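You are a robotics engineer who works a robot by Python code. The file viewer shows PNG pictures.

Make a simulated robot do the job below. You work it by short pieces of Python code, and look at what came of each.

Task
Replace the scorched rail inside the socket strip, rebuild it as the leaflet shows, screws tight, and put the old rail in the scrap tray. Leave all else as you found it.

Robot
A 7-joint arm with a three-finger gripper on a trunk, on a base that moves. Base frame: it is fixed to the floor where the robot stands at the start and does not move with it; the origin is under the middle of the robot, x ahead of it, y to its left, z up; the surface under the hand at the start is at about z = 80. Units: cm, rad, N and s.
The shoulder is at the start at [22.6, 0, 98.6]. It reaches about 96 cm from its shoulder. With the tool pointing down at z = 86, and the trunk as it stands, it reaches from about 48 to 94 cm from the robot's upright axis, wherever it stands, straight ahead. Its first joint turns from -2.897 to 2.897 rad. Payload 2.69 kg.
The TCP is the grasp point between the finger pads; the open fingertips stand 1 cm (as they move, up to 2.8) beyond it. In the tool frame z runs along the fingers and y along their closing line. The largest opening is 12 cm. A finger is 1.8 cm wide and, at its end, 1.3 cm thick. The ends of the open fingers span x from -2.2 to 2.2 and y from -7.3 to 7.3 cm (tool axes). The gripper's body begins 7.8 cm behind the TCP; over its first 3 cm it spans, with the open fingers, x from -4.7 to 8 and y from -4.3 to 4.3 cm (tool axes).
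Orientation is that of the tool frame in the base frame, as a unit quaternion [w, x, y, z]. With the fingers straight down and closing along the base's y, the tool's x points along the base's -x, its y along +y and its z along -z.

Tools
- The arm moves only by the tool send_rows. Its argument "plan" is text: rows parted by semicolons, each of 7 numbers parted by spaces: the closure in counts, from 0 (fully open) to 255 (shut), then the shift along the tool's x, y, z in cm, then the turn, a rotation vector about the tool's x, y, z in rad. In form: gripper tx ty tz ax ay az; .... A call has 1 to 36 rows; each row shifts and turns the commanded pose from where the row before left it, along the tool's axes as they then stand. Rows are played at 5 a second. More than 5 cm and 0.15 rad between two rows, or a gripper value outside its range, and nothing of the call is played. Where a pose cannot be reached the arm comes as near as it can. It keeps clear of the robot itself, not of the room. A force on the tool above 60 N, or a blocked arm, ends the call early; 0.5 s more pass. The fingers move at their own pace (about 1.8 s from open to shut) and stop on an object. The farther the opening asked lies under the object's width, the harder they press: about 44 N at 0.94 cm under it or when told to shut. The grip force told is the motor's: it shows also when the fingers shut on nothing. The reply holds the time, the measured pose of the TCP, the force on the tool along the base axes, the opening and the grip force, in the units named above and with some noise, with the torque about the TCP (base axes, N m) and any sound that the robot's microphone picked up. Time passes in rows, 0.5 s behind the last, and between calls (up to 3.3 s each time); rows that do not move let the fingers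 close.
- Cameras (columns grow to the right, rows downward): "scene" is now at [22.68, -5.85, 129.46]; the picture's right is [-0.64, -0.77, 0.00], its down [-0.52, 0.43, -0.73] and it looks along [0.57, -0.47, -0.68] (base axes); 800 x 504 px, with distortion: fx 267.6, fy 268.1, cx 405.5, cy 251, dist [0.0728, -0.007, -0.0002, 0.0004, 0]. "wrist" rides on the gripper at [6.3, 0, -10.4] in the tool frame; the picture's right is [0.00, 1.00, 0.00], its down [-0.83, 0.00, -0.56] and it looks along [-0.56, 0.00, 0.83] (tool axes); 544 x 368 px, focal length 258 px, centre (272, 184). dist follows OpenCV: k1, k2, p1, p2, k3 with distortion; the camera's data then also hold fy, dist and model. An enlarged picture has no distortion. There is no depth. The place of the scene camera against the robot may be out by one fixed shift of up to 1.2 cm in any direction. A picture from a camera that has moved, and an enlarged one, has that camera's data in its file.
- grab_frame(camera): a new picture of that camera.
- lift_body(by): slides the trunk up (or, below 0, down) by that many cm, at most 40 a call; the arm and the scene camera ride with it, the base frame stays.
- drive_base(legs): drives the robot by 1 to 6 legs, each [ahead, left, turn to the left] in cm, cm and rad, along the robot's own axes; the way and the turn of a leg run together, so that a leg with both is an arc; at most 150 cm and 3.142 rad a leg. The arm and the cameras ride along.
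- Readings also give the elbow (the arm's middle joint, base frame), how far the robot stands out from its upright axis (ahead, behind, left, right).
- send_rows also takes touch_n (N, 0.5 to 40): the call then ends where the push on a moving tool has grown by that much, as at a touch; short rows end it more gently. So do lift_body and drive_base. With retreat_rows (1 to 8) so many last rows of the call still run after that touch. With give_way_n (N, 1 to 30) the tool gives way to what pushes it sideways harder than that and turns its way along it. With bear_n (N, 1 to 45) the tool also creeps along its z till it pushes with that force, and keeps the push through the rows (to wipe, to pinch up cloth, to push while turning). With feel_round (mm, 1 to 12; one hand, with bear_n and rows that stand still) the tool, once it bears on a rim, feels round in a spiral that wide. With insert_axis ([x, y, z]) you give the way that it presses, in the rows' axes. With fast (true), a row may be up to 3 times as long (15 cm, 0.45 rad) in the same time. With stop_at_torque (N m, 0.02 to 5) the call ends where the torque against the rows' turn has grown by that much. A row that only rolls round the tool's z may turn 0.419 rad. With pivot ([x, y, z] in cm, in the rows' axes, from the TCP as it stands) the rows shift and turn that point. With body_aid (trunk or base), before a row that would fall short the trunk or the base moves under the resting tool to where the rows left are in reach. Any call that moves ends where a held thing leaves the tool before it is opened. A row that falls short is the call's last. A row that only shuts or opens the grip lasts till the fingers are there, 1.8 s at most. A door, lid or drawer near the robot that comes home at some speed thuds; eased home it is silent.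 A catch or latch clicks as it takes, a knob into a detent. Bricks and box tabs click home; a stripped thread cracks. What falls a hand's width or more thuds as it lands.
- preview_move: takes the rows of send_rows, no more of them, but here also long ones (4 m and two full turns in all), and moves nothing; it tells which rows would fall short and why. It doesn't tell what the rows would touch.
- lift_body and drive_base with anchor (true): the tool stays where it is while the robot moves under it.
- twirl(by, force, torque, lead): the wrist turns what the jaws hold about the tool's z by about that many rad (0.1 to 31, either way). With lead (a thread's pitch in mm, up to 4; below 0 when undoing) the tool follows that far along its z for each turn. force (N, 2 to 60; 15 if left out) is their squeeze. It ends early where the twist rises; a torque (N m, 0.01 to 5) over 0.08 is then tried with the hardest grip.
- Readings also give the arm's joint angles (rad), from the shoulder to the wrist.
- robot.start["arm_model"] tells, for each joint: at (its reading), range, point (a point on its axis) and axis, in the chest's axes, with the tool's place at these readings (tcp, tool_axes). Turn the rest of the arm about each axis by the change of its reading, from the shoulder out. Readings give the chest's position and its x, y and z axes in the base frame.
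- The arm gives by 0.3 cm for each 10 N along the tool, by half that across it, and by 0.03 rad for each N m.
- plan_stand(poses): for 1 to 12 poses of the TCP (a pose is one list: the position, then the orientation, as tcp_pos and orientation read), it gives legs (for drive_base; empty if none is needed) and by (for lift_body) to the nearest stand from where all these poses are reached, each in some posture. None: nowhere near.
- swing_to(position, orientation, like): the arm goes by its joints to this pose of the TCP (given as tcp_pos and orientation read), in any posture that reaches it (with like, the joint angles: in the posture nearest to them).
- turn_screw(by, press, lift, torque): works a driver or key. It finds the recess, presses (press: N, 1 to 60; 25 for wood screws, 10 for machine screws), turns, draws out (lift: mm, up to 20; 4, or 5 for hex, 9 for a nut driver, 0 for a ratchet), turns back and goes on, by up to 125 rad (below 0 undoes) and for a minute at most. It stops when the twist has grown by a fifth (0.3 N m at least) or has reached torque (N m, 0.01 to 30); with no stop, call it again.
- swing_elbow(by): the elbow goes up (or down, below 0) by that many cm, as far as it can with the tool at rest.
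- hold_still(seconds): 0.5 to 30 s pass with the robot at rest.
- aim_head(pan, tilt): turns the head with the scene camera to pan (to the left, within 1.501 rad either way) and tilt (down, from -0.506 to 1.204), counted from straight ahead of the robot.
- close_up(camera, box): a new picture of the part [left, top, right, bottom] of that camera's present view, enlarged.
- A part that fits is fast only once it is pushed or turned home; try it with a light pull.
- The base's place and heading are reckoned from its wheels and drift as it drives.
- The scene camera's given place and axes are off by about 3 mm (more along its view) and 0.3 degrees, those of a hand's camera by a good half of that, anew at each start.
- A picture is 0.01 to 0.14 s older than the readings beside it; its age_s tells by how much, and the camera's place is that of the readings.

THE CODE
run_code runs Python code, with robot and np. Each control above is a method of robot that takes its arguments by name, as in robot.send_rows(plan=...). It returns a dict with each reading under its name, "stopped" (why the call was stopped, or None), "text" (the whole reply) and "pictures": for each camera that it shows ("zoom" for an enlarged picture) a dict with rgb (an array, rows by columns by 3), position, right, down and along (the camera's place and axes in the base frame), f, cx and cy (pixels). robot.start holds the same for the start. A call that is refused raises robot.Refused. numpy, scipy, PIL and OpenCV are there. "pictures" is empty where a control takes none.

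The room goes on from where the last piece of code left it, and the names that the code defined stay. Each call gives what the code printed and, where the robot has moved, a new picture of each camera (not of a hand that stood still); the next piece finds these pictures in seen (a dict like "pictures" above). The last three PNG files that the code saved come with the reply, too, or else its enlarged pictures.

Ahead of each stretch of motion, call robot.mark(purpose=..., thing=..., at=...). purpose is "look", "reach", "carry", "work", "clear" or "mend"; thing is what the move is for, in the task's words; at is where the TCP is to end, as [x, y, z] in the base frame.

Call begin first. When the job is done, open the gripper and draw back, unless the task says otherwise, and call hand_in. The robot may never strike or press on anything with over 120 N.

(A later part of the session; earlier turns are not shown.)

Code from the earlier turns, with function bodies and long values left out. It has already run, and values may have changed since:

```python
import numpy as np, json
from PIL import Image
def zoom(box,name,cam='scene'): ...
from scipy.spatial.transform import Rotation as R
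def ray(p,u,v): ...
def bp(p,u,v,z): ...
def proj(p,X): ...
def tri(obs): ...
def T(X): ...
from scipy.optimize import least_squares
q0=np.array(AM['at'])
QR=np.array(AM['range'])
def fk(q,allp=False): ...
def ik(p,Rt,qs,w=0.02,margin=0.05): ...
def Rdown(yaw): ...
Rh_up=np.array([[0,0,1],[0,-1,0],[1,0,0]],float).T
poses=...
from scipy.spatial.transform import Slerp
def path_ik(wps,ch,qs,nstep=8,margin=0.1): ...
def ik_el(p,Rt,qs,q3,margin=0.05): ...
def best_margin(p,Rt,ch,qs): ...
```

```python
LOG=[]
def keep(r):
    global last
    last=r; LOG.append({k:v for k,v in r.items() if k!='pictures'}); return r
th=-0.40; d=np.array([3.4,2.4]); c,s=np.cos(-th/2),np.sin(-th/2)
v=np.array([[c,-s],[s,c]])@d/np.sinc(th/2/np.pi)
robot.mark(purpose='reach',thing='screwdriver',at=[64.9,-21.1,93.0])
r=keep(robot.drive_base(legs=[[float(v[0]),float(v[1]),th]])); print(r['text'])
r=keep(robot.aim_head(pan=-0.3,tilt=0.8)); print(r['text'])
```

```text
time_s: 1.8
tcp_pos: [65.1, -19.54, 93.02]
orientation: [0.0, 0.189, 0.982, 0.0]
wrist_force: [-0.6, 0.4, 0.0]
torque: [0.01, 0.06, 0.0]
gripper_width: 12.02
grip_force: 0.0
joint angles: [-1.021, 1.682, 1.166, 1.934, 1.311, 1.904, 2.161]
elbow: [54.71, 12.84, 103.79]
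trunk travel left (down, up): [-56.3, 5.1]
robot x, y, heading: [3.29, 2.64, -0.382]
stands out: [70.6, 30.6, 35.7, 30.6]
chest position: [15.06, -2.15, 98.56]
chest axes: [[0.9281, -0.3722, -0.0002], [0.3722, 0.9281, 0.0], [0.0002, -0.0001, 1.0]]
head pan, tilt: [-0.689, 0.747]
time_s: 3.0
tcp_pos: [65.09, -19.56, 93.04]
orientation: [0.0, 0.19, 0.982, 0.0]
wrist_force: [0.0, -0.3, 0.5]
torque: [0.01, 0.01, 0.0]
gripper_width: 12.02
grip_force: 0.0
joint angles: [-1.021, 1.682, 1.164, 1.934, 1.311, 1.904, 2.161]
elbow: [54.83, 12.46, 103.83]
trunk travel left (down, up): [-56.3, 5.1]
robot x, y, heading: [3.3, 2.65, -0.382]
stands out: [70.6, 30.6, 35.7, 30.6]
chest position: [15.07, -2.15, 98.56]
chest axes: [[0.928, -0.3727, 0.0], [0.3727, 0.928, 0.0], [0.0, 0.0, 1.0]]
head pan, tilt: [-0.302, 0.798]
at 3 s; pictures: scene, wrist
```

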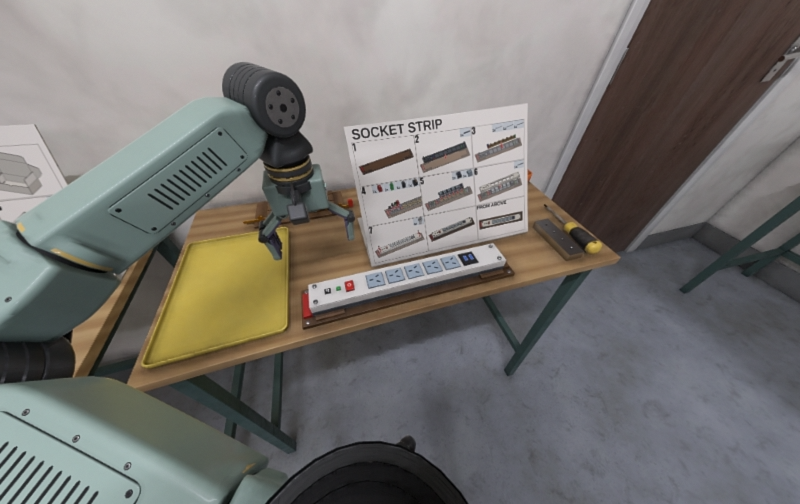

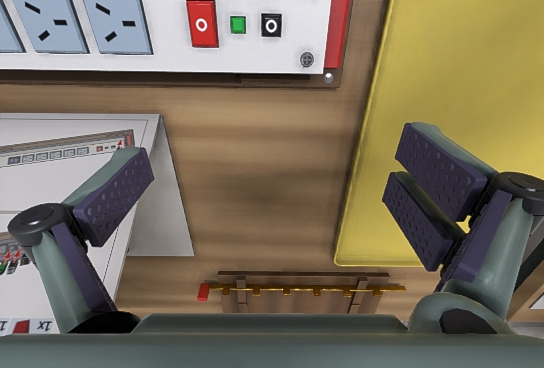

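```python
S1=seen['scene'];W1=seen['wrist']
z1=zoom([250,10,350,90],'a.png','wrist')
z2=zoom([190,240,415,330],'b.png','wrist')
z3=zoom([525,195,625,270],'c.png')
```

```text
a.png 4.60 times; it has an f, cx and cy of its own
b.png 2.42 times; it has an f, cx and cy of its own
c.png 6.87 times; it has an f, cx and cy of its own
at 3 s; pictures: a.png, b.png, c.png
```

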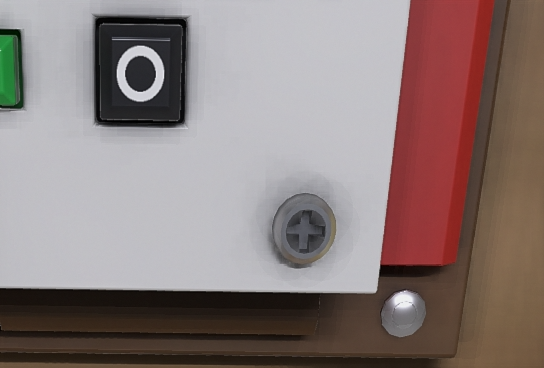

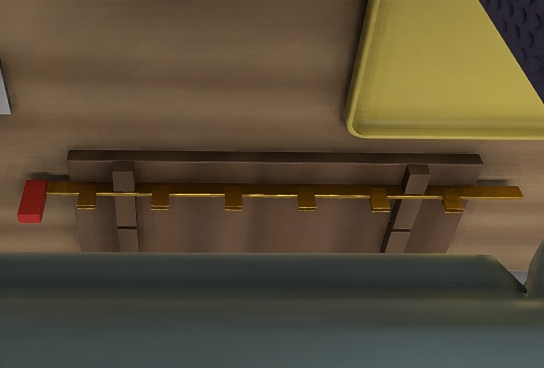

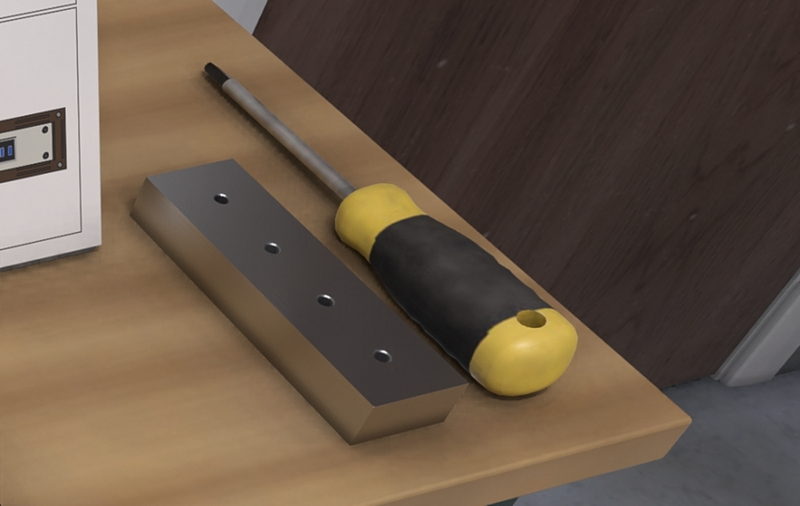

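```python
z4=zoom([290,230,525,340],'a.png')
z5=zoom([115,330,215,400],'b.png')
```

```text
a.png 3.45 times; it has an f, cx and cy of its own
b.png 7.44 times; it has an f, cx and cy of its own
at 3 s; pictures: a.png, b.png
```

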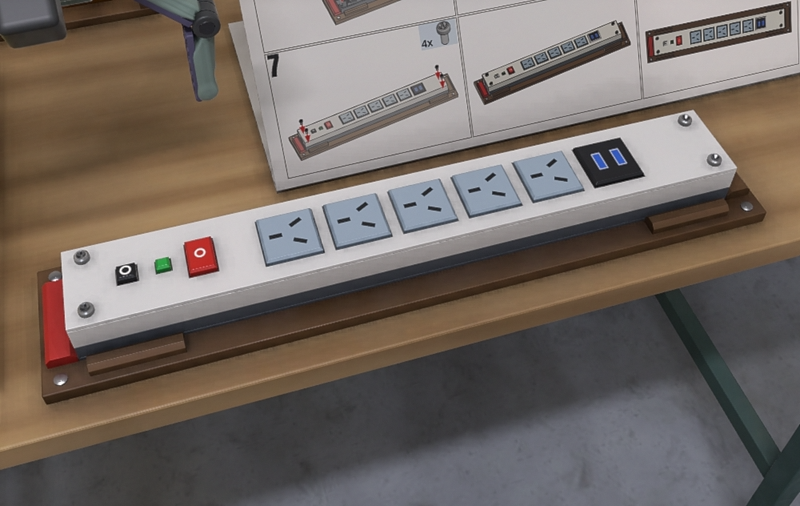

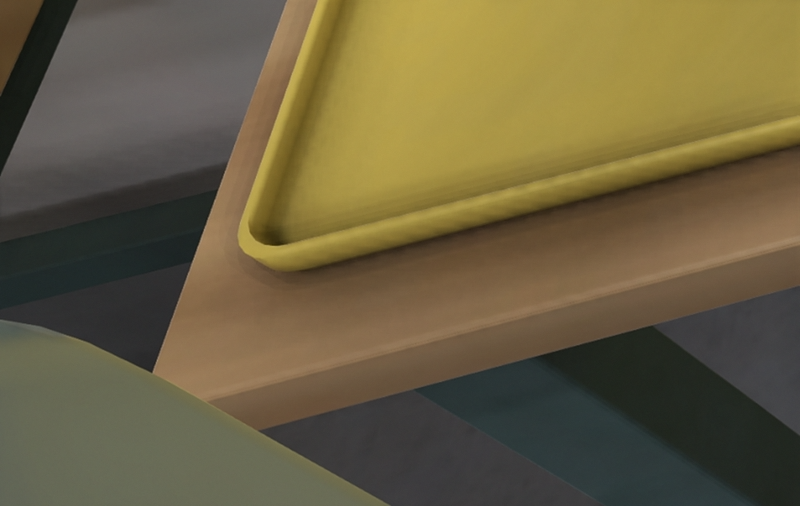

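```python
a=bp(z5,210,402,80);b=bp(z3,692,420,80)
tt=(a-b)/np.linalg.norm(a-b); print('table dir',np.arctan2(-tt[0],tt[1]))
a=bp(z4,66,330,84);b=bp(z4,735,167,84)
tt=(a-b)/np.linalg.norm(a-b); print('lid dir',np.arctan2(-tt[0],tt[1]))
X,e=tri([(z1,304,229),(z4,81,256)]);print('screw BL',T(X),e)
X,e=tri([(z1,403,313),(z4,55,276)]);print('rivet',T(X),e)
X,e=tri([(z1,140,73),(z4,126,270)]);print('btn',T(X),e)
X,e=tri([(z1,377,292),(z4,61,252)]);print('lid corner',T(X),e)
for nm,(p,u,v,z) in dict(edge_r=(z3,692,420,80),edge_l=(z5,210,402,80),tip=(z3,209,67,81),neck=(z3,348,195,81.4),hole=(z3,531,318,83.1),hend=(z3,535,370,81.6),
   h1=(z3,221,198,82),h4=(z3,382,355,82),blk_a=(z3,147,178,82),blk_b=(z3,234,158,82),blk_c=(z3,468,385,82),blk_d=(z3,373,406,82),blk_d0=(z3,351,443,80),
   s1=(z4,81,256,84.3),s2=(z4,86,309,84.3),s3=(z4,685,119,84.3),s4=(z4,714,159,84.3)).items():
    print(nm,T(bp(p,u,v,z)))
print(T(np.array(last['tcp_pos'])),T(np.array(last['chest position'])))
```

```text
table dir -0.3891629908946367
lid dir -0.3883911896122613
screw BL [63.86   9.822 84.205] [array([19.1, -1.1]), array([ 4.7, -1. ])]
rivet [65.74  12.219 80.532] [array([14.8,  0.6]), array([ 4.4, -0.5])]
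btn [61.932  7.324 84.415] [array([17.4, -3.2]), array([ 3.9, -1.5])]
lid corner [64.782 11.062 83.847] [array([17. ,  0.2]), array([ 4.4, -0.6])]
edge_r [ 55.679 -60.873  80.   ]
edge_l [54.531 39.027 80.   ]
tip [ 78.035 -56.113  81.   ]
neck [ 68.661 -55.663  81.4  ]
hole [ 59.505 -55.358  83.1  ]
hend [ 58.306 -55.351  81.6  ]
h1 [ 69.372 -50.003  82.   ]
h4 [ 60.209 -50.121  82.   ]
blk_a [ 71.258 -47.934  82.   ]
blk_b [ 71.373 -52.068  82.   ]
blk_c [ 58.082 -52.029  82.   ]
blk_d [ 58.158 -48.083  82.   ]
blk_d0 [ 58.189 -48.184  80.   ]
s1 [63.78  10.085 84.3  ]
s2 [59.839 10.006 84.3  ]
s3 [ 64.186 -30.499  84.3  ]
s4 [ 60.269 -30.492  84.3  ]
[67.564  7.376 93.04 ] [14.715  3.898 98.56 ]
at 3 s; pictures: none, as the robot has not moved
```

```python
from scipy.ndimage import gaussian_filter1d
ANG=-0.3887
RT=R.from_rotvec([0,0,ANG]).as_matrix()   # table -> base
n,t=RT[:,0],RT[:,1]
def T(X): return RT.T@np.array(X,float)
def B(x): return RT@np.array(x,float)
def quatR(q): return R.from_quat([q[1],q[2],q[3],q[0]]).as_matrix()
def Rquat(M): q=R.from_matrix(M).as_quat(); return [q[3],q[0],q[1],q[2]]
def meas(r=None):
    r=r or last; return T(r['tcp_pos']),RT.T@quatR(r['orientation'])
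CMD=list(meas()); GRIP=0
def rotv(v): return R.from_rotvec(v).as_matrix()
def make_path(wps,vmax=4.0,wmax=0.13,rnd=2.0,start=None,ease=True,minrows=1):
    """wps: list of (pos,R,grip or None) in the table frame -> list of (pos,R,grip) per row"""
    p0,R0=start or CMD; g=GRIP
    P=[np.array(p0,float)];Q=[R.from_matrix(R0).as_quat()];G=[g]
    ds=0.02
    for w in wps:
        p=np.array(w[0],float);Rm=w[1] if w[1] is not None else R.from_quat(Q[-1]).as_matrix();g1=w[2] if len(w)>2 and w[2] is not None else G[-1]
        pa=P[-1];Ra=R.from_quat(Q[-1]);ga=G[-1]
        rv=(R.from_matrix(Rm)*Ra.inv()).as_rotvec()
        L=max(np.linalg.norm(p-pa)/vmax,np.linalg.norm(rv)/wmax,1e-3);k=max(2,int(L/ds))
        for s in np.linspace(0,1,k+1)[1:]:
            q=(R.from_rotvec(rv*s)*Ra).as_quat()
            if q@Q[-1]<0:q=-q
            P.append(pa+(p-pa)*s);Q.append(q);G.append(ga+(g1-ga)*s)
    P=np.array(P);Q=np.array(Q);G=np.array(G,float)
    if len(wps)>1 and rnd>0:
        sg=rnd/vmax/ds/2; m=min(int(4*sg)+1,len(P)-1)
        def sm(A):
            E=np.vstack([2*A[0]-A[m:0:-1],A,2*A[-1]-A[-2:-m-2:-1]]); return gaussian_filter1d(E,sg,axis=0,mode='nearest')[m:-m]
        Pe,Qe=P[-1].copy(),Q[-1].copy()
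        P=sm(P);Q=sm(Q);P[-1]=Pe;Q[-1]=Qe;Q/=np.linalg.norm(Q,axis=1)[:,None]
    Rs=R.from_quat(Q)
    seg=np.maximum(np.linalg.norm(np.diff(P,axis=0),axis=1)/vmax,(Rs[1:]*Rs[:-1].inv()).magnitude()/wmax)+1e-9
    S=np.r_[0,np.cumsum(seg)];L=S[-1]
    N=max(minrows,int(np.ceil(L+(1.2 if ease and L>1 else 0))))
    v=np.ones(N)
    if ease and N>=3: v[0]=0.45;v[-1]=0.35
    if ease and N>=6: v[1]=0.85;v[-2]=0.75
    while L*v.max()/v.sum()>1.08: N+=1;v=np.insert(v,len(v)//2,1.0)
    ss=np.cumsum(v)/v.sum()*L
    out=[]
    for s in ss:
        i=min(np.searchsorted(S,s-1e-9),len(S)-1); j=max(i-1,0); f=0 if i==j else (s-S[j])/(S[i]-S[j])
        q=Q[j]*(1-f)+Q[i]*f
        out.append((P[j]*(1-f)+P[i]*f,R.from_quat(q).as_matrix(),G[j]*(1-f)+G[i]*f))
    return out
def rows_of(path,start=None):
    p,Rm=start or CMD; rows=[]
    for (p1,R1,g) in path:
        d=Rm.T@(p1-p);rv=R.from_matrix(Rm.T@R1).as_rotvec()
        rows.append('%d %.4f %.4f %.4f %.5f %.5f %.5f'%(round(g),*d,*rv));p,Rm=p1,R1
    return rows
def status(r=None):
    r=r or last;p,Rm=meas(r)
    print('t=%.1f'%r['time_s'],'tcp',p.round(2),'cmd',np.round(CMD[0],2),'rot err',R.from_matrix(Rm@CMD[1].T).as_rotvec().round(3),'F',T(r['wrist_force']).round(1),'M',T(r['torque']).round(2),'w',r['gripper_width'],'gf',r['grip_force'],'stop',r['stopped'])
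    print('   q',r['joint angles'],'elbow',T(r['elbow']).round(0),'trunk',r['trunk travel left (down, up)'])
    known=('time_s','tcp_pos','orientation','wrist_force','torque:','gripper_width','grip_force','joint angles','elbow','trunk travel','robot x','stands out','chest','head pan')
    ex=[l for l in r['text'].split('\n') if l.strip() and not l.startswith(known)]
    if ex: print('   >>',' | '.join(ex))
def play(path,quiet=False,**kw):
    global GRIP
    for i in range(0,len(path),36):
        part=path[i:i+36]
        r=keep(robot.send_rows(plan='; '.join(rows_of(part)),**kw))
        CMD[0],CMD[1]=part[-1][0].copy(),part[-1][1].copy();GRIP=int(round(part[-1][2]))
        if r['stopped'] or kw.get('bear_n') or kw.get('give_way_n'):
            CMD[0],CMD[1]=meas(r)
            break
    if not quiet: status()
    return r
def go(wps,vmax=4.0,wmax=0.13,rnd=2.0,quiet=False,**kw): return play(make_path(wps,vmax,wmax,rnd),quiet,**kw)
def preview(path):
    r=robot.preview_move(plan='; '.join(rows_of(path))); print(r['text']); return r
def mark(purpose,thing,at): robot.mark(purpose=purpose,thing=thing,at=[float(round(x,2)) for x in B(at)])
def Rpitch(a): return rotv([0,a,0])@Rh_up     # level hand, camera up, pitched down by a
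print(CMD[0],Rpitch(np.pi/2).round(2),Rdown(np.pi).round(2))
wps=[((59,-12,97),Rdown(1.1),60),((55,-38,97),rotv([0,-0.25,0])@Rdown(2.4),120),((52.5,-53,92),Rpitch(0.75),150),((52,-55.6,86.5),Rpitch(0.25),150)]
pth=make_path(wps,rnd=10); print(len(pth))
ch=T(last['chest position']); 
Rc=RT.T@np.array(last['chest axes']).T
q=np.array(last['joint angles'])
for p,Rm,g in pth:
    q,e,ea=ik(Rc.T@(p-ch),Rc.T@Rm,q,w=0.01); print(p.round(1),q.round(2),round(e,2),(Rc@fk(q,True)[2][3]+ch).round(0))
preview(pth)
```

```text
[67.647  6.567 93.04 ] [[ 1.  0.  0.]
 [ 0. -1.  0.]
 [ 0.  0. -1.]] [[ 1. -0.  0.]
 [-0. -1.  0.]
 [ 0.  0. -1.]]
31
[67.2  5.6 93.3] [-1.01  1.69  1.16  1.95  1.29  1.9   2.07] 0.0 [ 46.  32. 104.]
[66.3  3.7 93.6] [-0.99  1.72  1.16  1.98  1.26  1.88  1.91] 0.0 [ 47.  32. 105.]
[65.3  1.5 94.1] [-0.96  1.76  1.17  2.    1.22  1.85  1.72] 0.0 [ 47.  31. 107.]
[64.3 -0.6 94.6] [-0.93  1.79  1.17  2.02  1.18  1.82  1.54] 0.0 [ 48.  30. 108.]
[63.3 -2.8 95. ] [-0.9   1.84  1.17  2.03  1.15  1.79  1.35] 0.0 [ 49.  29. 109.]
[62.3 -5.  95.5] [-0.87  1.88  1.18  2.04  1.11  1.76  1.18] 0.0 [ 49.  28. 111.]
[61.2 -7.2 96. ] [-0.83  1.93  1.19  2.05  1.07  1.72  1.  ] 0.0 [ 49.  26. 112.]
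[60.3 -9.4 96.4] [-0.79  1.98  1.2   2.05  1.04  1.68  0.83] 0.0 [ 50.  25. 114.]
[ 59.5 -11.7  96.7] [-0.75  2.03  1.21  2.05  1.01  1.64  0.67] 0.0 [ 50.  23. 116.]
[ 58.8 -14.1  96.9] [-0.7   2.08  1.23  2.04  0.99  1.59  0.51] 0.0 [ 50.  21. 117.]
[ 58.3 -16.6  97. ] [-0.64  2.11  1.26  2.03  0.99  1.55  0.34] 0.0 [ 51.  19. 118.]
[ 57.9 -19.1  97. ] [-0.57  2.11  1.27  2.02  1.02  1.54  0.16] 0.0 [ 52.  17. 118.]
[ 57.5 -21.7  97. ] [-0.49  2.11  1.28  2.    1.05  1.54 -0.03] 0.0 [ 53.  15. 118.]
[ 57.1 -24.2  97. ] [-0.41  2.11  1.3   1.97  1.09  1.55 -0.21] 0.0 [ 54.  13. 118.]
[ 56.7 -26.7  97. ] [-0.32  2.11  1.32  1.94  1.12  1.56 -0.38] 0.0 [ 55.  10. 118.]
[ 56.3 -29.3  97. ] [-0.23  2.11  1.35  1.9   1.16  1.57 -0.55] 0.0 [ 55.   8. 118.]
[ 56.  -31.8  97. ] [-0.14  2.11  1.38  1.85  1.2   1.59 -0.71] 0.0 [ 55.   5. 118.]
[ 55.6 -34.3  96.9] [-0.05  2.11  1.42  1.8   1.23  1.61 -0.86] 0.0 [ 55.   2. 118.]
[ 55.2 -36.8  96.8] [ 0.04  2.11  1.45  1.76  1.27  1.62 -1.01] 0.0 [ 55.  -1. 118.]
[ 54.8 -39.2  96.4] [ 0.12  2.11  1.49  1.73  1.33  1.62 -1.17] 0.0 [ 55.  -3. 117.]
[ 54.4 -41.5  95.8] [ 0.19  2.11  1.53  1.71  1.4   1.61 -1.32] 0.0 [ 54.  -5. 117.]
[ 54.1 -43.6  95.1] [ 0.27  2.11  1.58  1.7   1.48  1.61 -1.46] 0.0 [ 54.  -8. 117.]
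[ 53.7 -45.7  94.4] [ 0.35  2.11  1.65  1.67  1.55  1.62 -1.61] 0.0 [ 53. -10. 117.]
[ 53.4 -47.7  93.7] [ 0.45  2.11  1.71  1.63  1.62  1.64 -1.74] 0.0 [ 52. -13. 117.]
[ 53.  -49.8  93. ] [ 0.54  2.09  1.78  1.58  1.69  1.67 -1.87] 0.0 [ 50. -15. 116.]
[ 52.7 -51.7  92.1] [ 0.64  2.07  1.86  1.53  1.77  1.71 -1.98] 0.0 [ 49. -18. 115.]
[ 52.5 -53.1  90.8] [ 0.73  2.04  1.94  1.49  1.86  1.75 -2.07] 0.0 [ 47. -20. 114.]
[ 52.3 -54.1  89.5] [ 0.81  2.    2.03  1.46  1.95  1.78 -2.14] 0.0 [ 46. -22. 112.]
[ 52.1 -54.9  88.1] [ 0.88  1.96  2.11  1.43  2.04  1.83 -2.19] 0.0 [ 44. -24. 111.]
[ 52.  -55.4  87. ] [ 0.94  1.93  2.18  1.4   2.1   1.86 -2.22] 0.0 [ 43. -26. 109.]
[ 52.  -55.6  86.5] [ 0.96  1.91  2.21  1.39  2.13  1.87 -2.23] 0.0 [ 42. -26. 109.]
every row is in reach
at 3 s; pictures: scene, wrist
```

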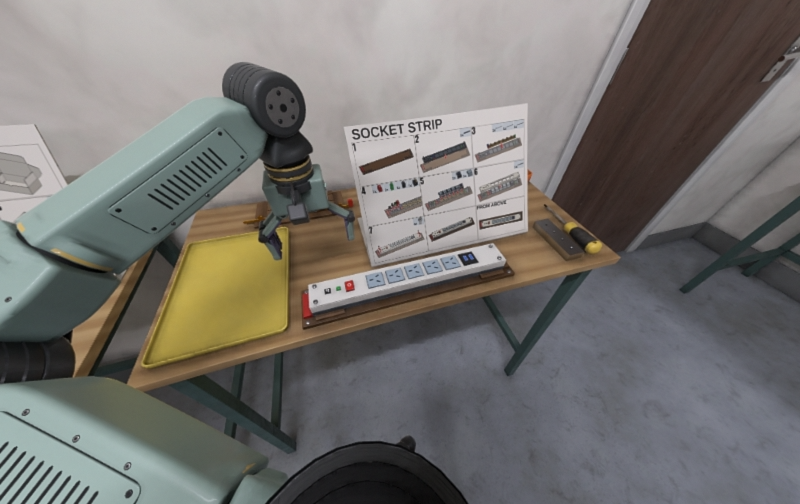

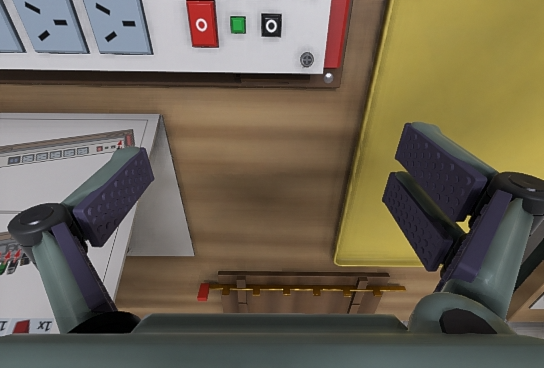

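```python
ext=[(np.array([57.5,-55.6,82.4]),Rh_up,150),(np.array([51.5,-55.6,82.4]),Rh_up,150),(np.array([52,-55.6,81.6]),Rh_up,150)]
r=preview(pth[::2]+[pth[-1]]+ext)
if 'every row' in r['text']:
    mark('reach','screwdriver',pth[-1][0])
    play(pth)
```

```text
every row is in reach
t=9.7 tcp [ 52.14 -55.44  86.53] cmd [ 52.  -55.6  86.5] rot err [-0.002 -0.002  0.002] F [-0.6 -1.  -0.3] M [0.02 0.03 0.  ] w 4.98 gf 0.1 stop None
   q [0.92, 1.857, 2.117, 1.389, 2.227, 1.929, -2.19] elbow [ 44. -26. 107.] trunk [-56.3, 5.1]
   >> joints allow a turn about the tool's z of: [5.236, -0.873]
at 10 s; pictures: scene, wrist
```

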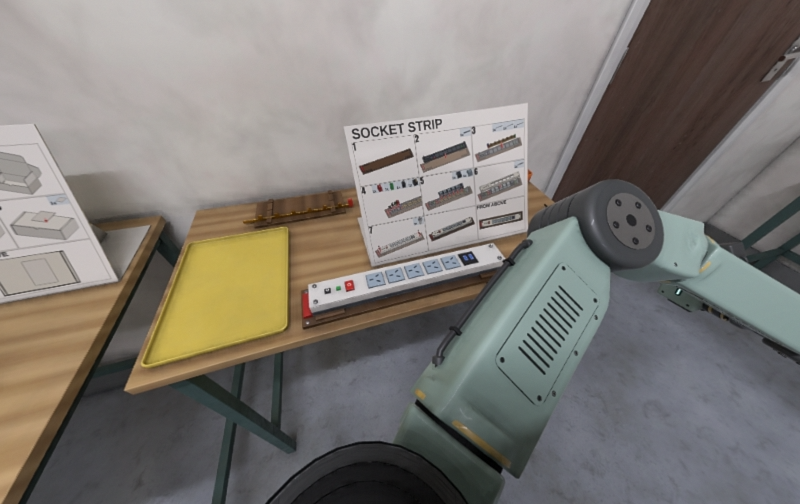

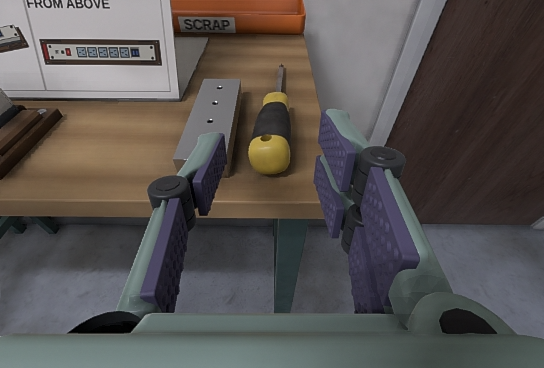

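```python
S2=seen['scene'];W2=seen['wrist']
w1=zoom([160,50,350,200],'a.png','wrist')
w2=zoom([150,0,330,80],'b.png','wrist')
w3=zoom([225,115,315,185],'c.png','wrist')
```

```text
a.png 2.45 times; it has an f, cx and cy of its own
b.png 3.02 times; it has an f, cx and cy of its own
c.png 5.26 times; it has an f, cx and cy of its own
at 10 s; pictures: a.png, b.png, c.png
```

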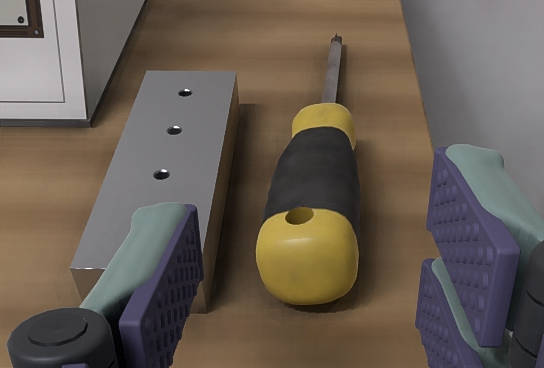

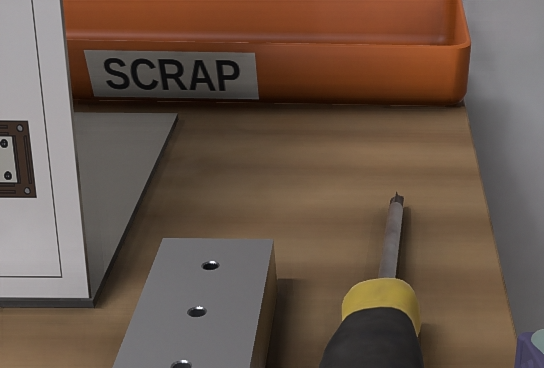

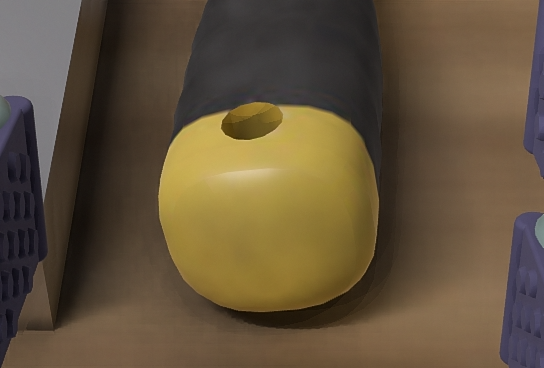

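```python
def shifted(p,d,rv=np.zeros(3)):
    q=dict(p);q['position']=np.array(p['position'])+d;M=rotv(rv)
    for k in('right','down','along'):q[k]=M@np.array(p[k])
    return q
pairs=[((z1,304,229),(z4,81,256)),((z1,403,313),(z4,55,276)),((z1,140,73),(z4,126,270)),((z1,377,292),(z4,61,252)),
 ((w1,185,92),(z3,221,198)),((w1,174,130),(z3,272,247)),((w1,161,174),(z3,325,299)),((w1,146,71),(z3,147,178)),((w1,237,71),(z3,234,158)),((w1,71,268),(z3,373,406)),((w1,299,215),(z3,531,318)),((w1,336,38),(z3,209,67))]
def res(x):
    o=[]
    for a,b in pairs:
        o1,d1=ray(*a);o2,d2=ray(shifted(b[0],x[:3],x[3:]),b[1],b[2]);c=np.cross(d1,d2);o.append((o1-o2)@c/np.linalg.norm(c))
    return np.r_[np.array(o)/0.04,x[:3]/0.6,x[3:]/0.005]
s=least_squares(res,np.zeros(6));SC=s.x;print(T(SC[:3]),SC[3:],(res(SC)[:-6]*0.04).round(2))
def sc(p): return shifted(p,SC[:3],SC[3:])
for a,b in pairs: print(T(tri([a,(sc(b[0]),b[1],b[2])])[0]))
for nm,(p,u,v,z) in dict(edge=(W2,280,201,80),edgeL=(W2,50,197,80),blk_br=(w3,54,329,80),hl=(w3,159,205,81.6),hr=(w3,379,205,81.6),scr_r=(w2,462,105,80),scr_l=(w2,75,102,80),scr_top=(w2,465,45,84),leaf_back=(w2,178,114,80.2),tabR=(w2,515,330,80)).items(): print(nm,T(bp(p,u,v,z)))
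print(T(W2['position']))
```

```text
[ 0.752 -0.579 -0.702] [0.004 0.001 0.001] [ 0.03 -0.   -0.   -0.02 -0.02  0.02  0.02 -0.01 -0.01 -0.01 -0.01  0.03]
[63.998  8.801 84.147]
[65.865 11.15  80.581]
[62.06   6.344 84.313]
[64.911 10.014 83.839]
[ 68.525 -50.084  82.033]
[ 65.518 -50.086  82.052]
[ 62.544 -50.075  82.064]
[ 70.41  -48.1    82.014]
[ 70.446 -52.108  82.034]
[ 57.609 -48.136  82.016]
[ 58.74  -55.083  83.225]
[ 77.388 -56.673  80.552]
edge [ 55.311 -56.165  80.   ]
edgeL [ 55.526 -38.884  80.   ]
blk_br [ 57.678 -52.042  80.   ]
hl [ 58.748 -53.684  81.6  ]
hr [ 58.789 -56.996  81.6  ]
scr_r [ 90.503 -60.571  80.   ]
scr_l [ 90.393 -39.319  80.   ]
scr_top [ 86.105 -59.99   84.   ]
leaf_back [ 88.133 -45.38   80.2  ]
tabR [ 67.91  -60.729  80.   ]
[ 43.357 -55.498  95.15 ]
at 10 s; pictures: none, as the robot has not moved
```

```python
from PIL import ImageDraw
def plane(p,a,b):
    o,d1=ray(p,*a);_,d2=ray(p,*b);nn=np.cross(d1,d2);return o,nn/np.linalg.norm(nn)
def line2(A,Bq):
    d=np.cross(A[1],Bq[1]);d/=np.linalg.norm(d)
    X=np.linalg.solve(np.array([A[1],Bq[1],d]),[A[1]@A[0],Bq[1]@Bq[0],0]);return X,d
X,d=line2(plane(w1,(336,40),(307.5,255)),plane(sc(z3),(209,67),(524,353)))
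X,d=T(X),T(d);d*=np.sign(d[0]);print(d)
for nn in (56.5,58,60,62,66,68,77.4): print(X+d*(nn-X[0])/d[0])
def overlay(p,pts,name,lines=(),scale=1):
    im=Image.fromarray(p['rgb']);im=im.resize((im.width*scale,im.height*scale),Image.LANCZOS);D=ImageDraw.Draw(im)
    for x in pts:
        u,v=(proj(p,B(x))+0.5)*scale-0.5;D.ellipse([u-1.5,v-1.5,u+1.5,v+1.5],fill=(255,0,255))
    for L in lines: D.line([tuple((proj(p,B(x))+0.5)*scale-0.5) for x in L],fill=(0,255,0))
    im.save(name)
def circ(c,ax,r,k=33):
    ax=np.array(ax,float);e1=np.cross(ax,[0.01,0.02,1] if abs(ax[2])<0.9 else [1,0,0]);e1/=np.linalg.norm(e1);e2=np.cross(ax,e1)
    return [np.array(c)+r*(np.cos(a)*e1+np.sin(a)*e2) for a in np.linspace(0,2*np.pi,k)]
P=lambda nn:X+d*(nn-X[0])/d[0]
L=[circ(P(56.7),d,0.8),circ(P(58.3),d,1.62),circ(P(61),d,1.65),circ(P(66.6),d,1.25),[P(56),P(77.5)]]
overlay(w1,[],'a.png',L,2);overlay(sc(z3),[],'b.png',L)
```

```text
[ 0.996 -0.071 -0.062]
[ 56.5   -55.192  81.868]
[ 58.    -55.299  81.774]
[ 60.    -55.442  81.649]
[ 62.    -55.585  81.523]
[ 66.    -55.87   81.272]
[ 68.    -56.013  81.147]
[ 77.4   -56.684  80.557]
at 10 s; pictures: a.png, b.png
```

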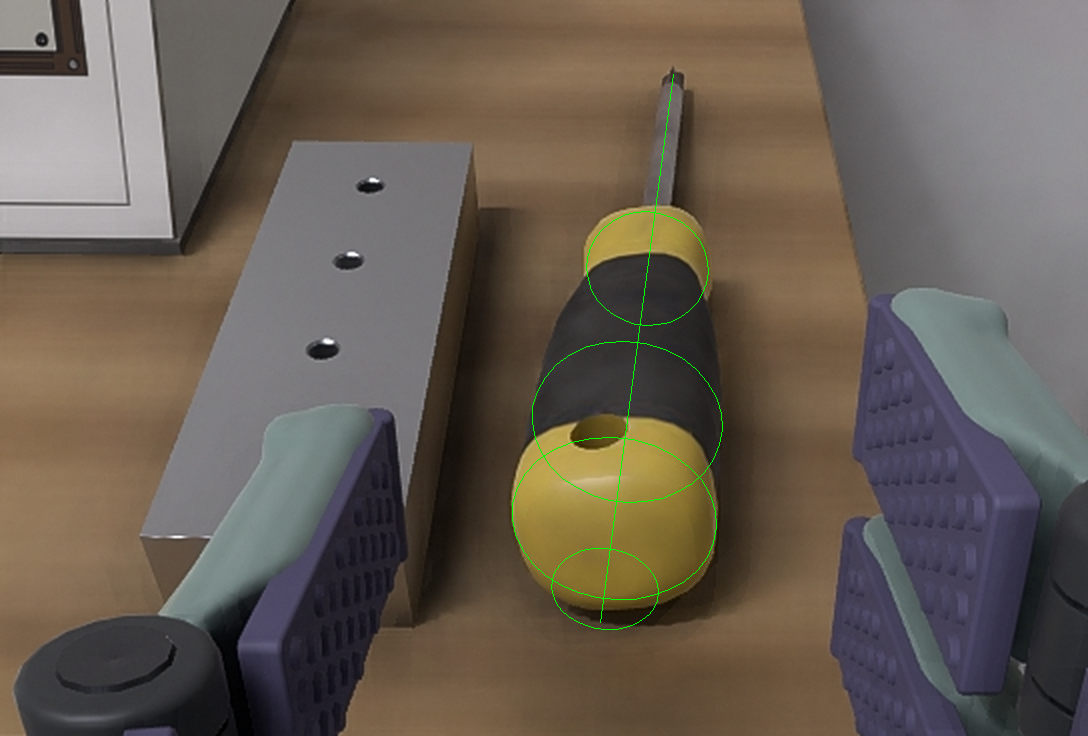

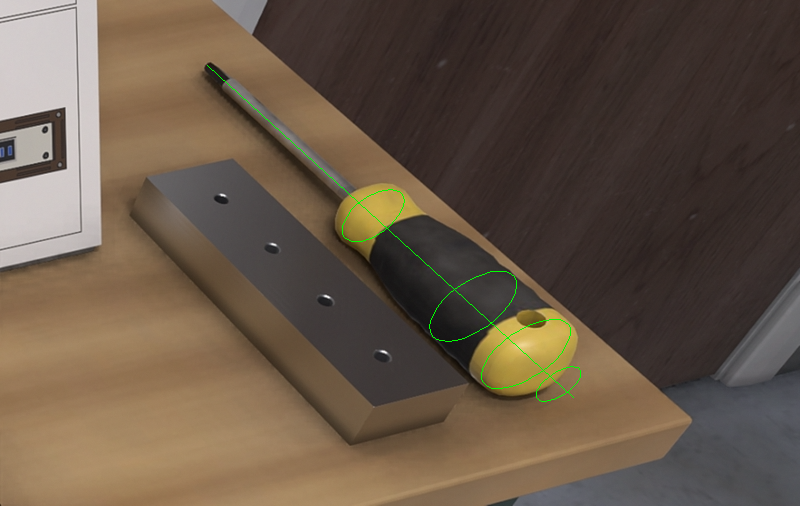

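```python
def toolcam(p,r=None):
    tp,Rm=meas(r);q=dict(p);q['position']=Rm.T@(T(p['position'])-tp)
    for k in('right','down','along'):q[k]=Rm.T@T(p[k])
    return q
wt=toolcam(w1);print({k:wt[k] for k in('position','right','down','along')})
def bpy(p,u,v,y):
    o,d=ray(p,u,v);return o+d*(y-o[1])/d[1]
for u,v in((872,297),(858,460),(1000,500),(960,690),(848,522),(833,650)): print(bpy(wt,u/2,v/2,2.49))
for u,v in((390,412),(405,560),(272,650)): print(bpy(wt,u/2,v/2,-2.49))
def bpx(p,u,v,x):
    o,d=ray(p,u,v);return o+d*(x-o[0])/d[0]
print('outer tip',bpx(wt,268/2,430/2,0.6),bpx(wt,1003/2,310/2,1.9))
wt=toolcam(W2)
print('knuckle',bpx(wt,149,188,1.0),bpx(wt,187,186,1.0),bpx(wt,168,177,1.0),bpx(wt,165,200,1.0))
print('knuckle2',bpx(wt,363,157,2.3),bpx(wt,404,162,2.3))
```

```text
{'position': array([  6.201,   0.056, -10.632]), 'right': array([0.005, 1.   , 0.   ]), 'down': array([-0.831,  0.005, -0.556]), 'along': array([-0.556,  0.003,  0.831])}
[2.236 2.49  1.731]
[0.594 2.49  1.487]
[ 2.508  2.49  -3.249]
[ 0.933  2.49  -3.155]
[-0.212  2.49   1.638]
[-1.894  2.49   1.654]
[ 0.796 -2.49   2.213]
[-1.017 -2.49   2.178]
[ 1.154 -2.49  -3.008]
outer tip [ 0.6   -3.828  2.164] [1.9   4.002 2.374]
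knuckle [ 1.    -4.268 -3.143] [ 1.    -2.963 -3.006] [ 1.    -3.843 -2.409] [ 1.    -3.464 -3.835]
knuckle2 [ 2.3    3.028 -3.193] [ 2.3    4.224 -3.516]
at 10 s; pictures: none, as the robot has not moved
```

```python
def cnt(w): return int(np.clip(round((12.02-w)/12.02*255),0,255))
def grip(g,nrows=1,**kw):
    return play([(CMD[0].copy(),CMD[1].copy(),g)]*nrows,**kw)
Rsd=rotv([0,0,-0.071])@Rpitch(0.062)
SD0=dict(end=P(57.2),axis=d.copy())
pA=P(58.7)+[0,-0.3,1.3]
mark('reach','screwdriver',pA)
go([(pA-3.6*d+[0,0,0.3],Rsd,cnt(4.3)),(pA,Rsd,cnt(4.3))],vmax=1.2,wmax=0.06,rnd=1.0,touch_n=6)
```

```text
t=13.3 tcp [ 58.76 -55.65  82.78] cmd [ 58.7  -55.65  83.03] rot err [0.    0.    0.003] F [-0.7 -0.4  0.2] M [0.01 0.   0.01] w 4.39 gf 0.0 stop None
   q [0.887, 1.791, 2.286, 1.36, 2.423, 1.836, -2.239] elbow [ 46. -25. 104.] trunk [-56.3, 5.1]
   >> joints allow a turn about the tool's z of: [5.236, -0.873]
at 13 s; pictures: scene, wrist
```

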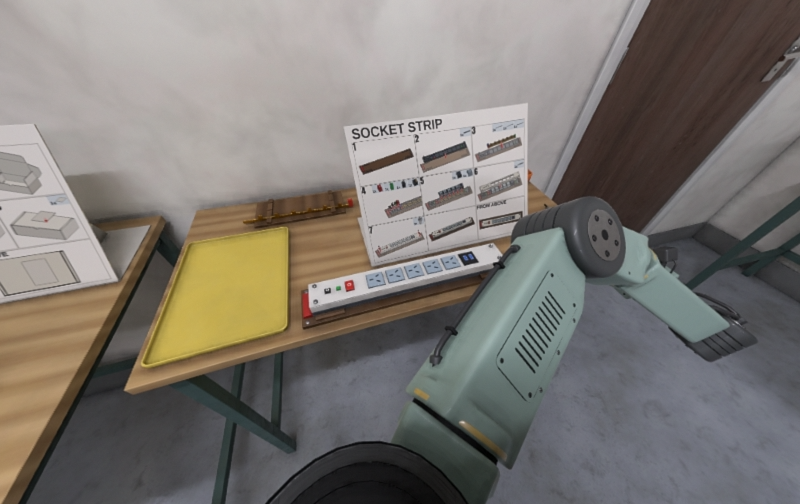

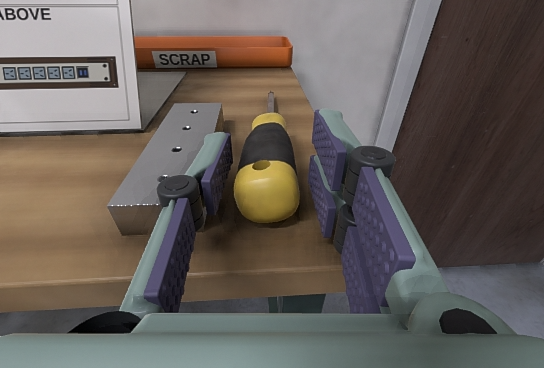

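```python
W3=seen['wrist']
w4=zoom([120,20,310,90],'a.png','wrist')
grip(cnt(2.85),1)
mark('carry','screwdriver',CMD[0]+[-6.5,0.4,0.1])
go([(CMD[0]+[-6.5,0.4,0.1],None)],vmax=1.3)
```

```text
a.png 2.86 times; it has an f, cx and cy of its own
t=14.1 tcp [ 58.77 -55.57  83.04] cmd [ 58.7  -55.65  83.03] rot err [ 0.    -0.001 -0.   ] F [ 0.4 -0.9  1.4] M [-0.04 -0.03 -0.04] w 3.32 gf 17.3 stop None
   q [0.885, 1.792, 2.286, 1.365, 2.426, 1.836, -2.239] elbow [ 46. -25. 104.] trunk [-56.3, 5.1]
   >> mean force: [-0.02, 0.14, 0.62] | joints allow a turn about the tool's z of: [5.236, -0.873]
t=16.0 tcp [ 52.38 -55.16  83.07] cmd [ 52.2  -55.25  83.13] rot err [0.001 0.003 0.002] F [ 0.4  0.3 -0.1] M [-0.02  0.06  0.01] w 3.32 gf 17.2 stop None
   q [0.951, 1.787, 2.241, 1.426, 2.388, 1.962, -2.269] elbow [ 44. -27. 104.] trunk [-56.3, 5.1]
   >> joints allow a turn about the tool's z of: [5.411, -0.698]
at 16 s; pictures: scene, wrist, a.png
```

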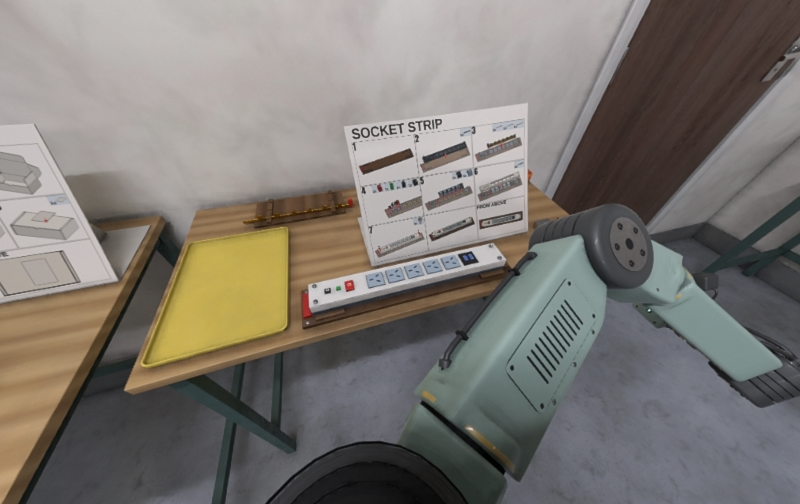

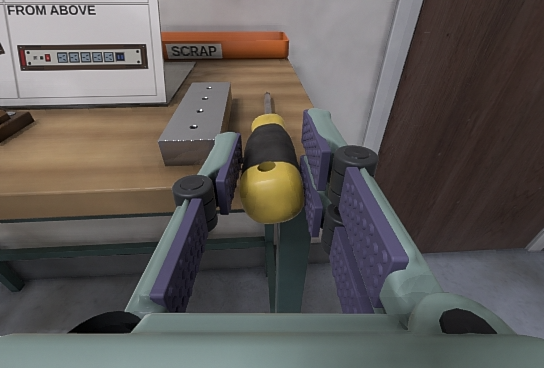

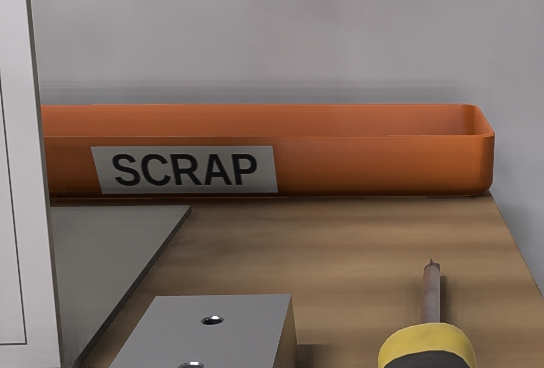

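```python
W4=seen['wrist']
w5=zoom([200,85,370,250],'a.png','wrist')
tp,Rm=meas()
L=[[(55.2,-50,80),(55.2,-61,80)]]
for zz in (2.2,2.7):
    L.append([tp+Rm@np.array(x) for x in ((-2.2,1.66,zz),(2.2,1.66,zz))])
    L.append([tp+Rm@np.array(x) for x in ((-0.9,-1.66,zz),(0.9,-1.66,zz))])
overlay(w5,[],'a.png',L,2)
print(T(bp(W4,100,192,80)),T(bp(W4,200,189,80)))
print('scrap',T(tri([(w4,493,137),(w2,469,45)])[0]),T(bp(w4,475,105,83)),T(bp(w4,490,195,80)),T(bp(w4,185,170,81.5)))
```

```text
a.png 2.23 times; it has an f, cx and cy of its own
[ 55.089 -44.795  80.   ] [ 54.972 -50.871  80.   ]
scrap [ 91.189 -60.733  82.677] [ 99.743 -60.716  83.   ] [ 90.544 -60.618  80.   ] [ 90.096 -44.918  81.5  ]
at 16 s; pictures: a.png
```

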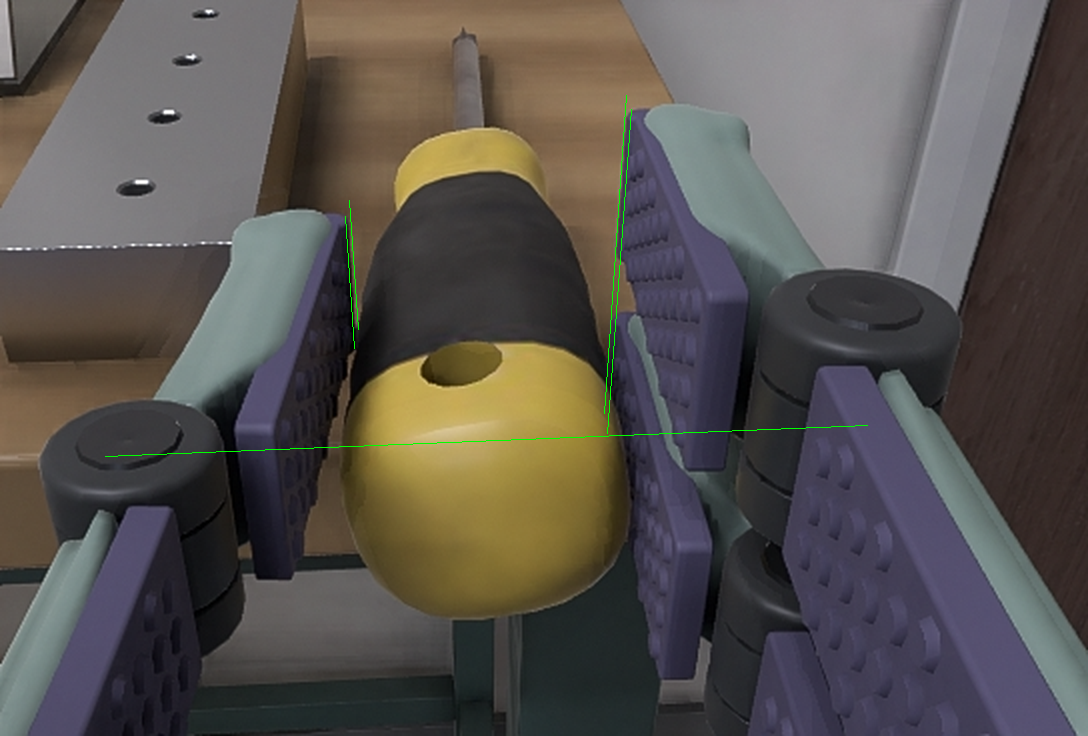

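```python
pB=CMD[0].copy();pB[2]=81.72;pB[0]-=0.05
mark('reach','screwdriver',pB)
pth=[(CMD[0].copy(),Rsd,cnt(4.2))]+make_path([(pB,Rsd,cnt(4.2))],vmax=0.5)
pth=[(p,Rm,cnt(4.2)) for p,Rm,g in pth]
play(pth,touch_n=4)
```

```text
t=17.7 tcp [ 52.03 -55.35  81.69] cmd [ 52.15 -55.25  81.72] rot err [0.003 0.002 0.003] F [-0.8 -0.7 -0.9] M [0.01 0.01 0.03] w 4.13 gf 0.0 stop None
   q [0.963, 1.758, 2.251, 1.405, 2.396, 1.962, -2.281] elbow [ 43. -27. 103.] trunk [-56.3, 5.1]
   >> joints allow a turn about the tool's z of: [5.411, -0.698]
at 18 s; pictures: scene, wrist
```

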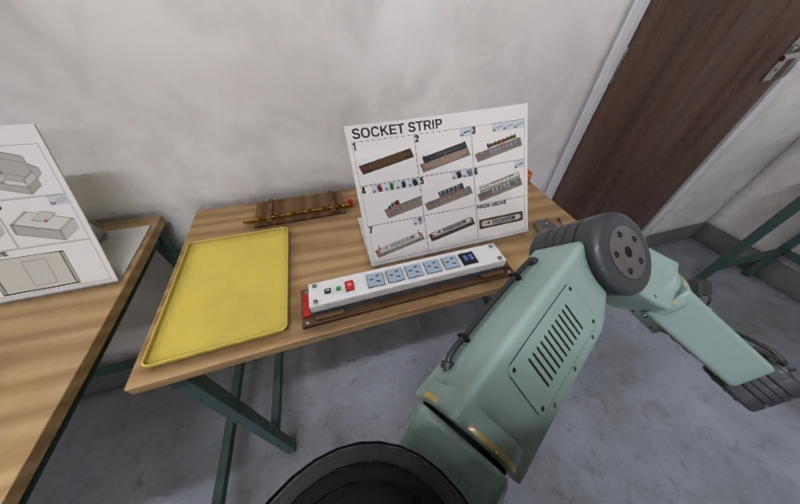

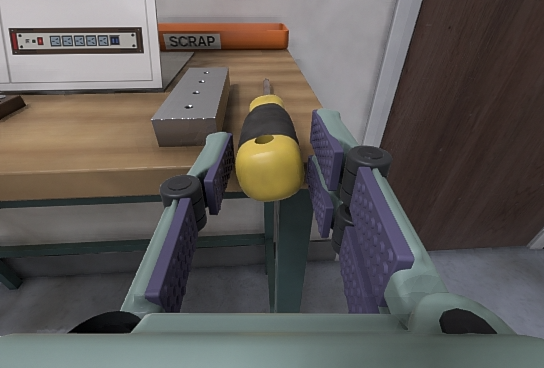

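```python
w6=zoom([200,60,350,200],'a.png','wrist')
tp,Rm=meas()
ax=lambda z,x=0,y=0:tp+Rm@np.array([x,y,z])
L=[circ(ax(-1.5+1.1),Rm[:,2],1.62),circ(ax(-1.5+9.4),Rm[:,2],1.25),[ax(-1.5),ax(18.7)]]
overlay(w6,[ax(18.7)],'a.png',L,2)
```

```text
a.png 2.63 times; it has an f, cx and cy of its own
at 18 s; pictures: a.png
```

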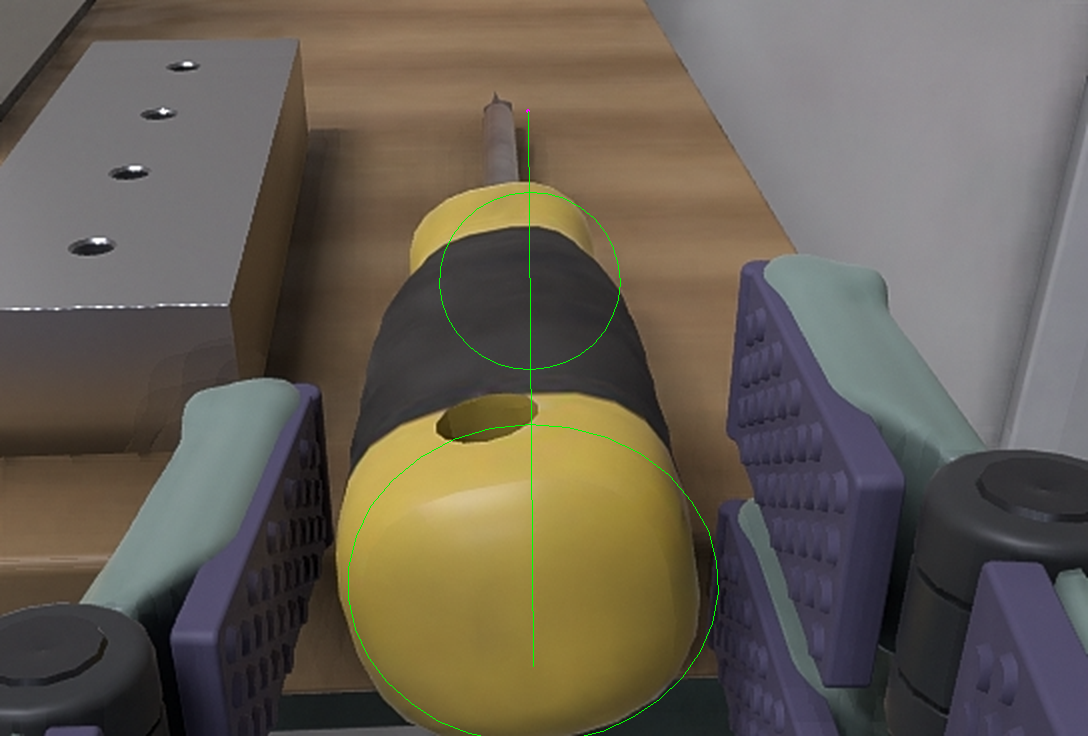

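```python
Rsd2=rotv([0,0,-0.045])@Rpitch(0.046)
pB2=CMD[0]+[0.1,0.08,0.0]
play([(pB2,Rsd2,cnt(4.2)),(pB2,Rsd2,255),(pB2,Rsd2,255)])
PARK=(pB2.copy(),Rsd2.copy())
w7=zoom([200,60,350,200],'a.png','wrist')
tp,Rm=meas()
L=[circ(ax(-1.5+1.1),Rm[:,2],1.62),circ(ax(-1.5+9.4),Rm[:,2],1.25),[ax(-1.5),ax(18.7)]]
overlay(w7,[ax(18.7)],'a.png',L,2)
```

```text
t=19.0 tcp [ 52.16 -55.08  81.62] cmd [ 52.25 -55.17  81.72] rot err [-0.004 -0.003  0.   ] F [-0.4  0.3  0.3] M [-0.01 -0.   -0.05] w 3.29 gf 44.3 stop None
   q [0.977, 1.745, 2.258, 1.377, 2.398, 1.983, -2.286] elbow [ 43. -27. 103.] trunk [-56.3, 5.1]
   >> mean force: [-0.32, -0.36, 0.12] | joints allow a turn about the tool's z of: [5.411, -0.698]
a.png 2.63 times; it has an f, cx and cy of its own
at 19 s; pictures: scene, wrist, a.png
```

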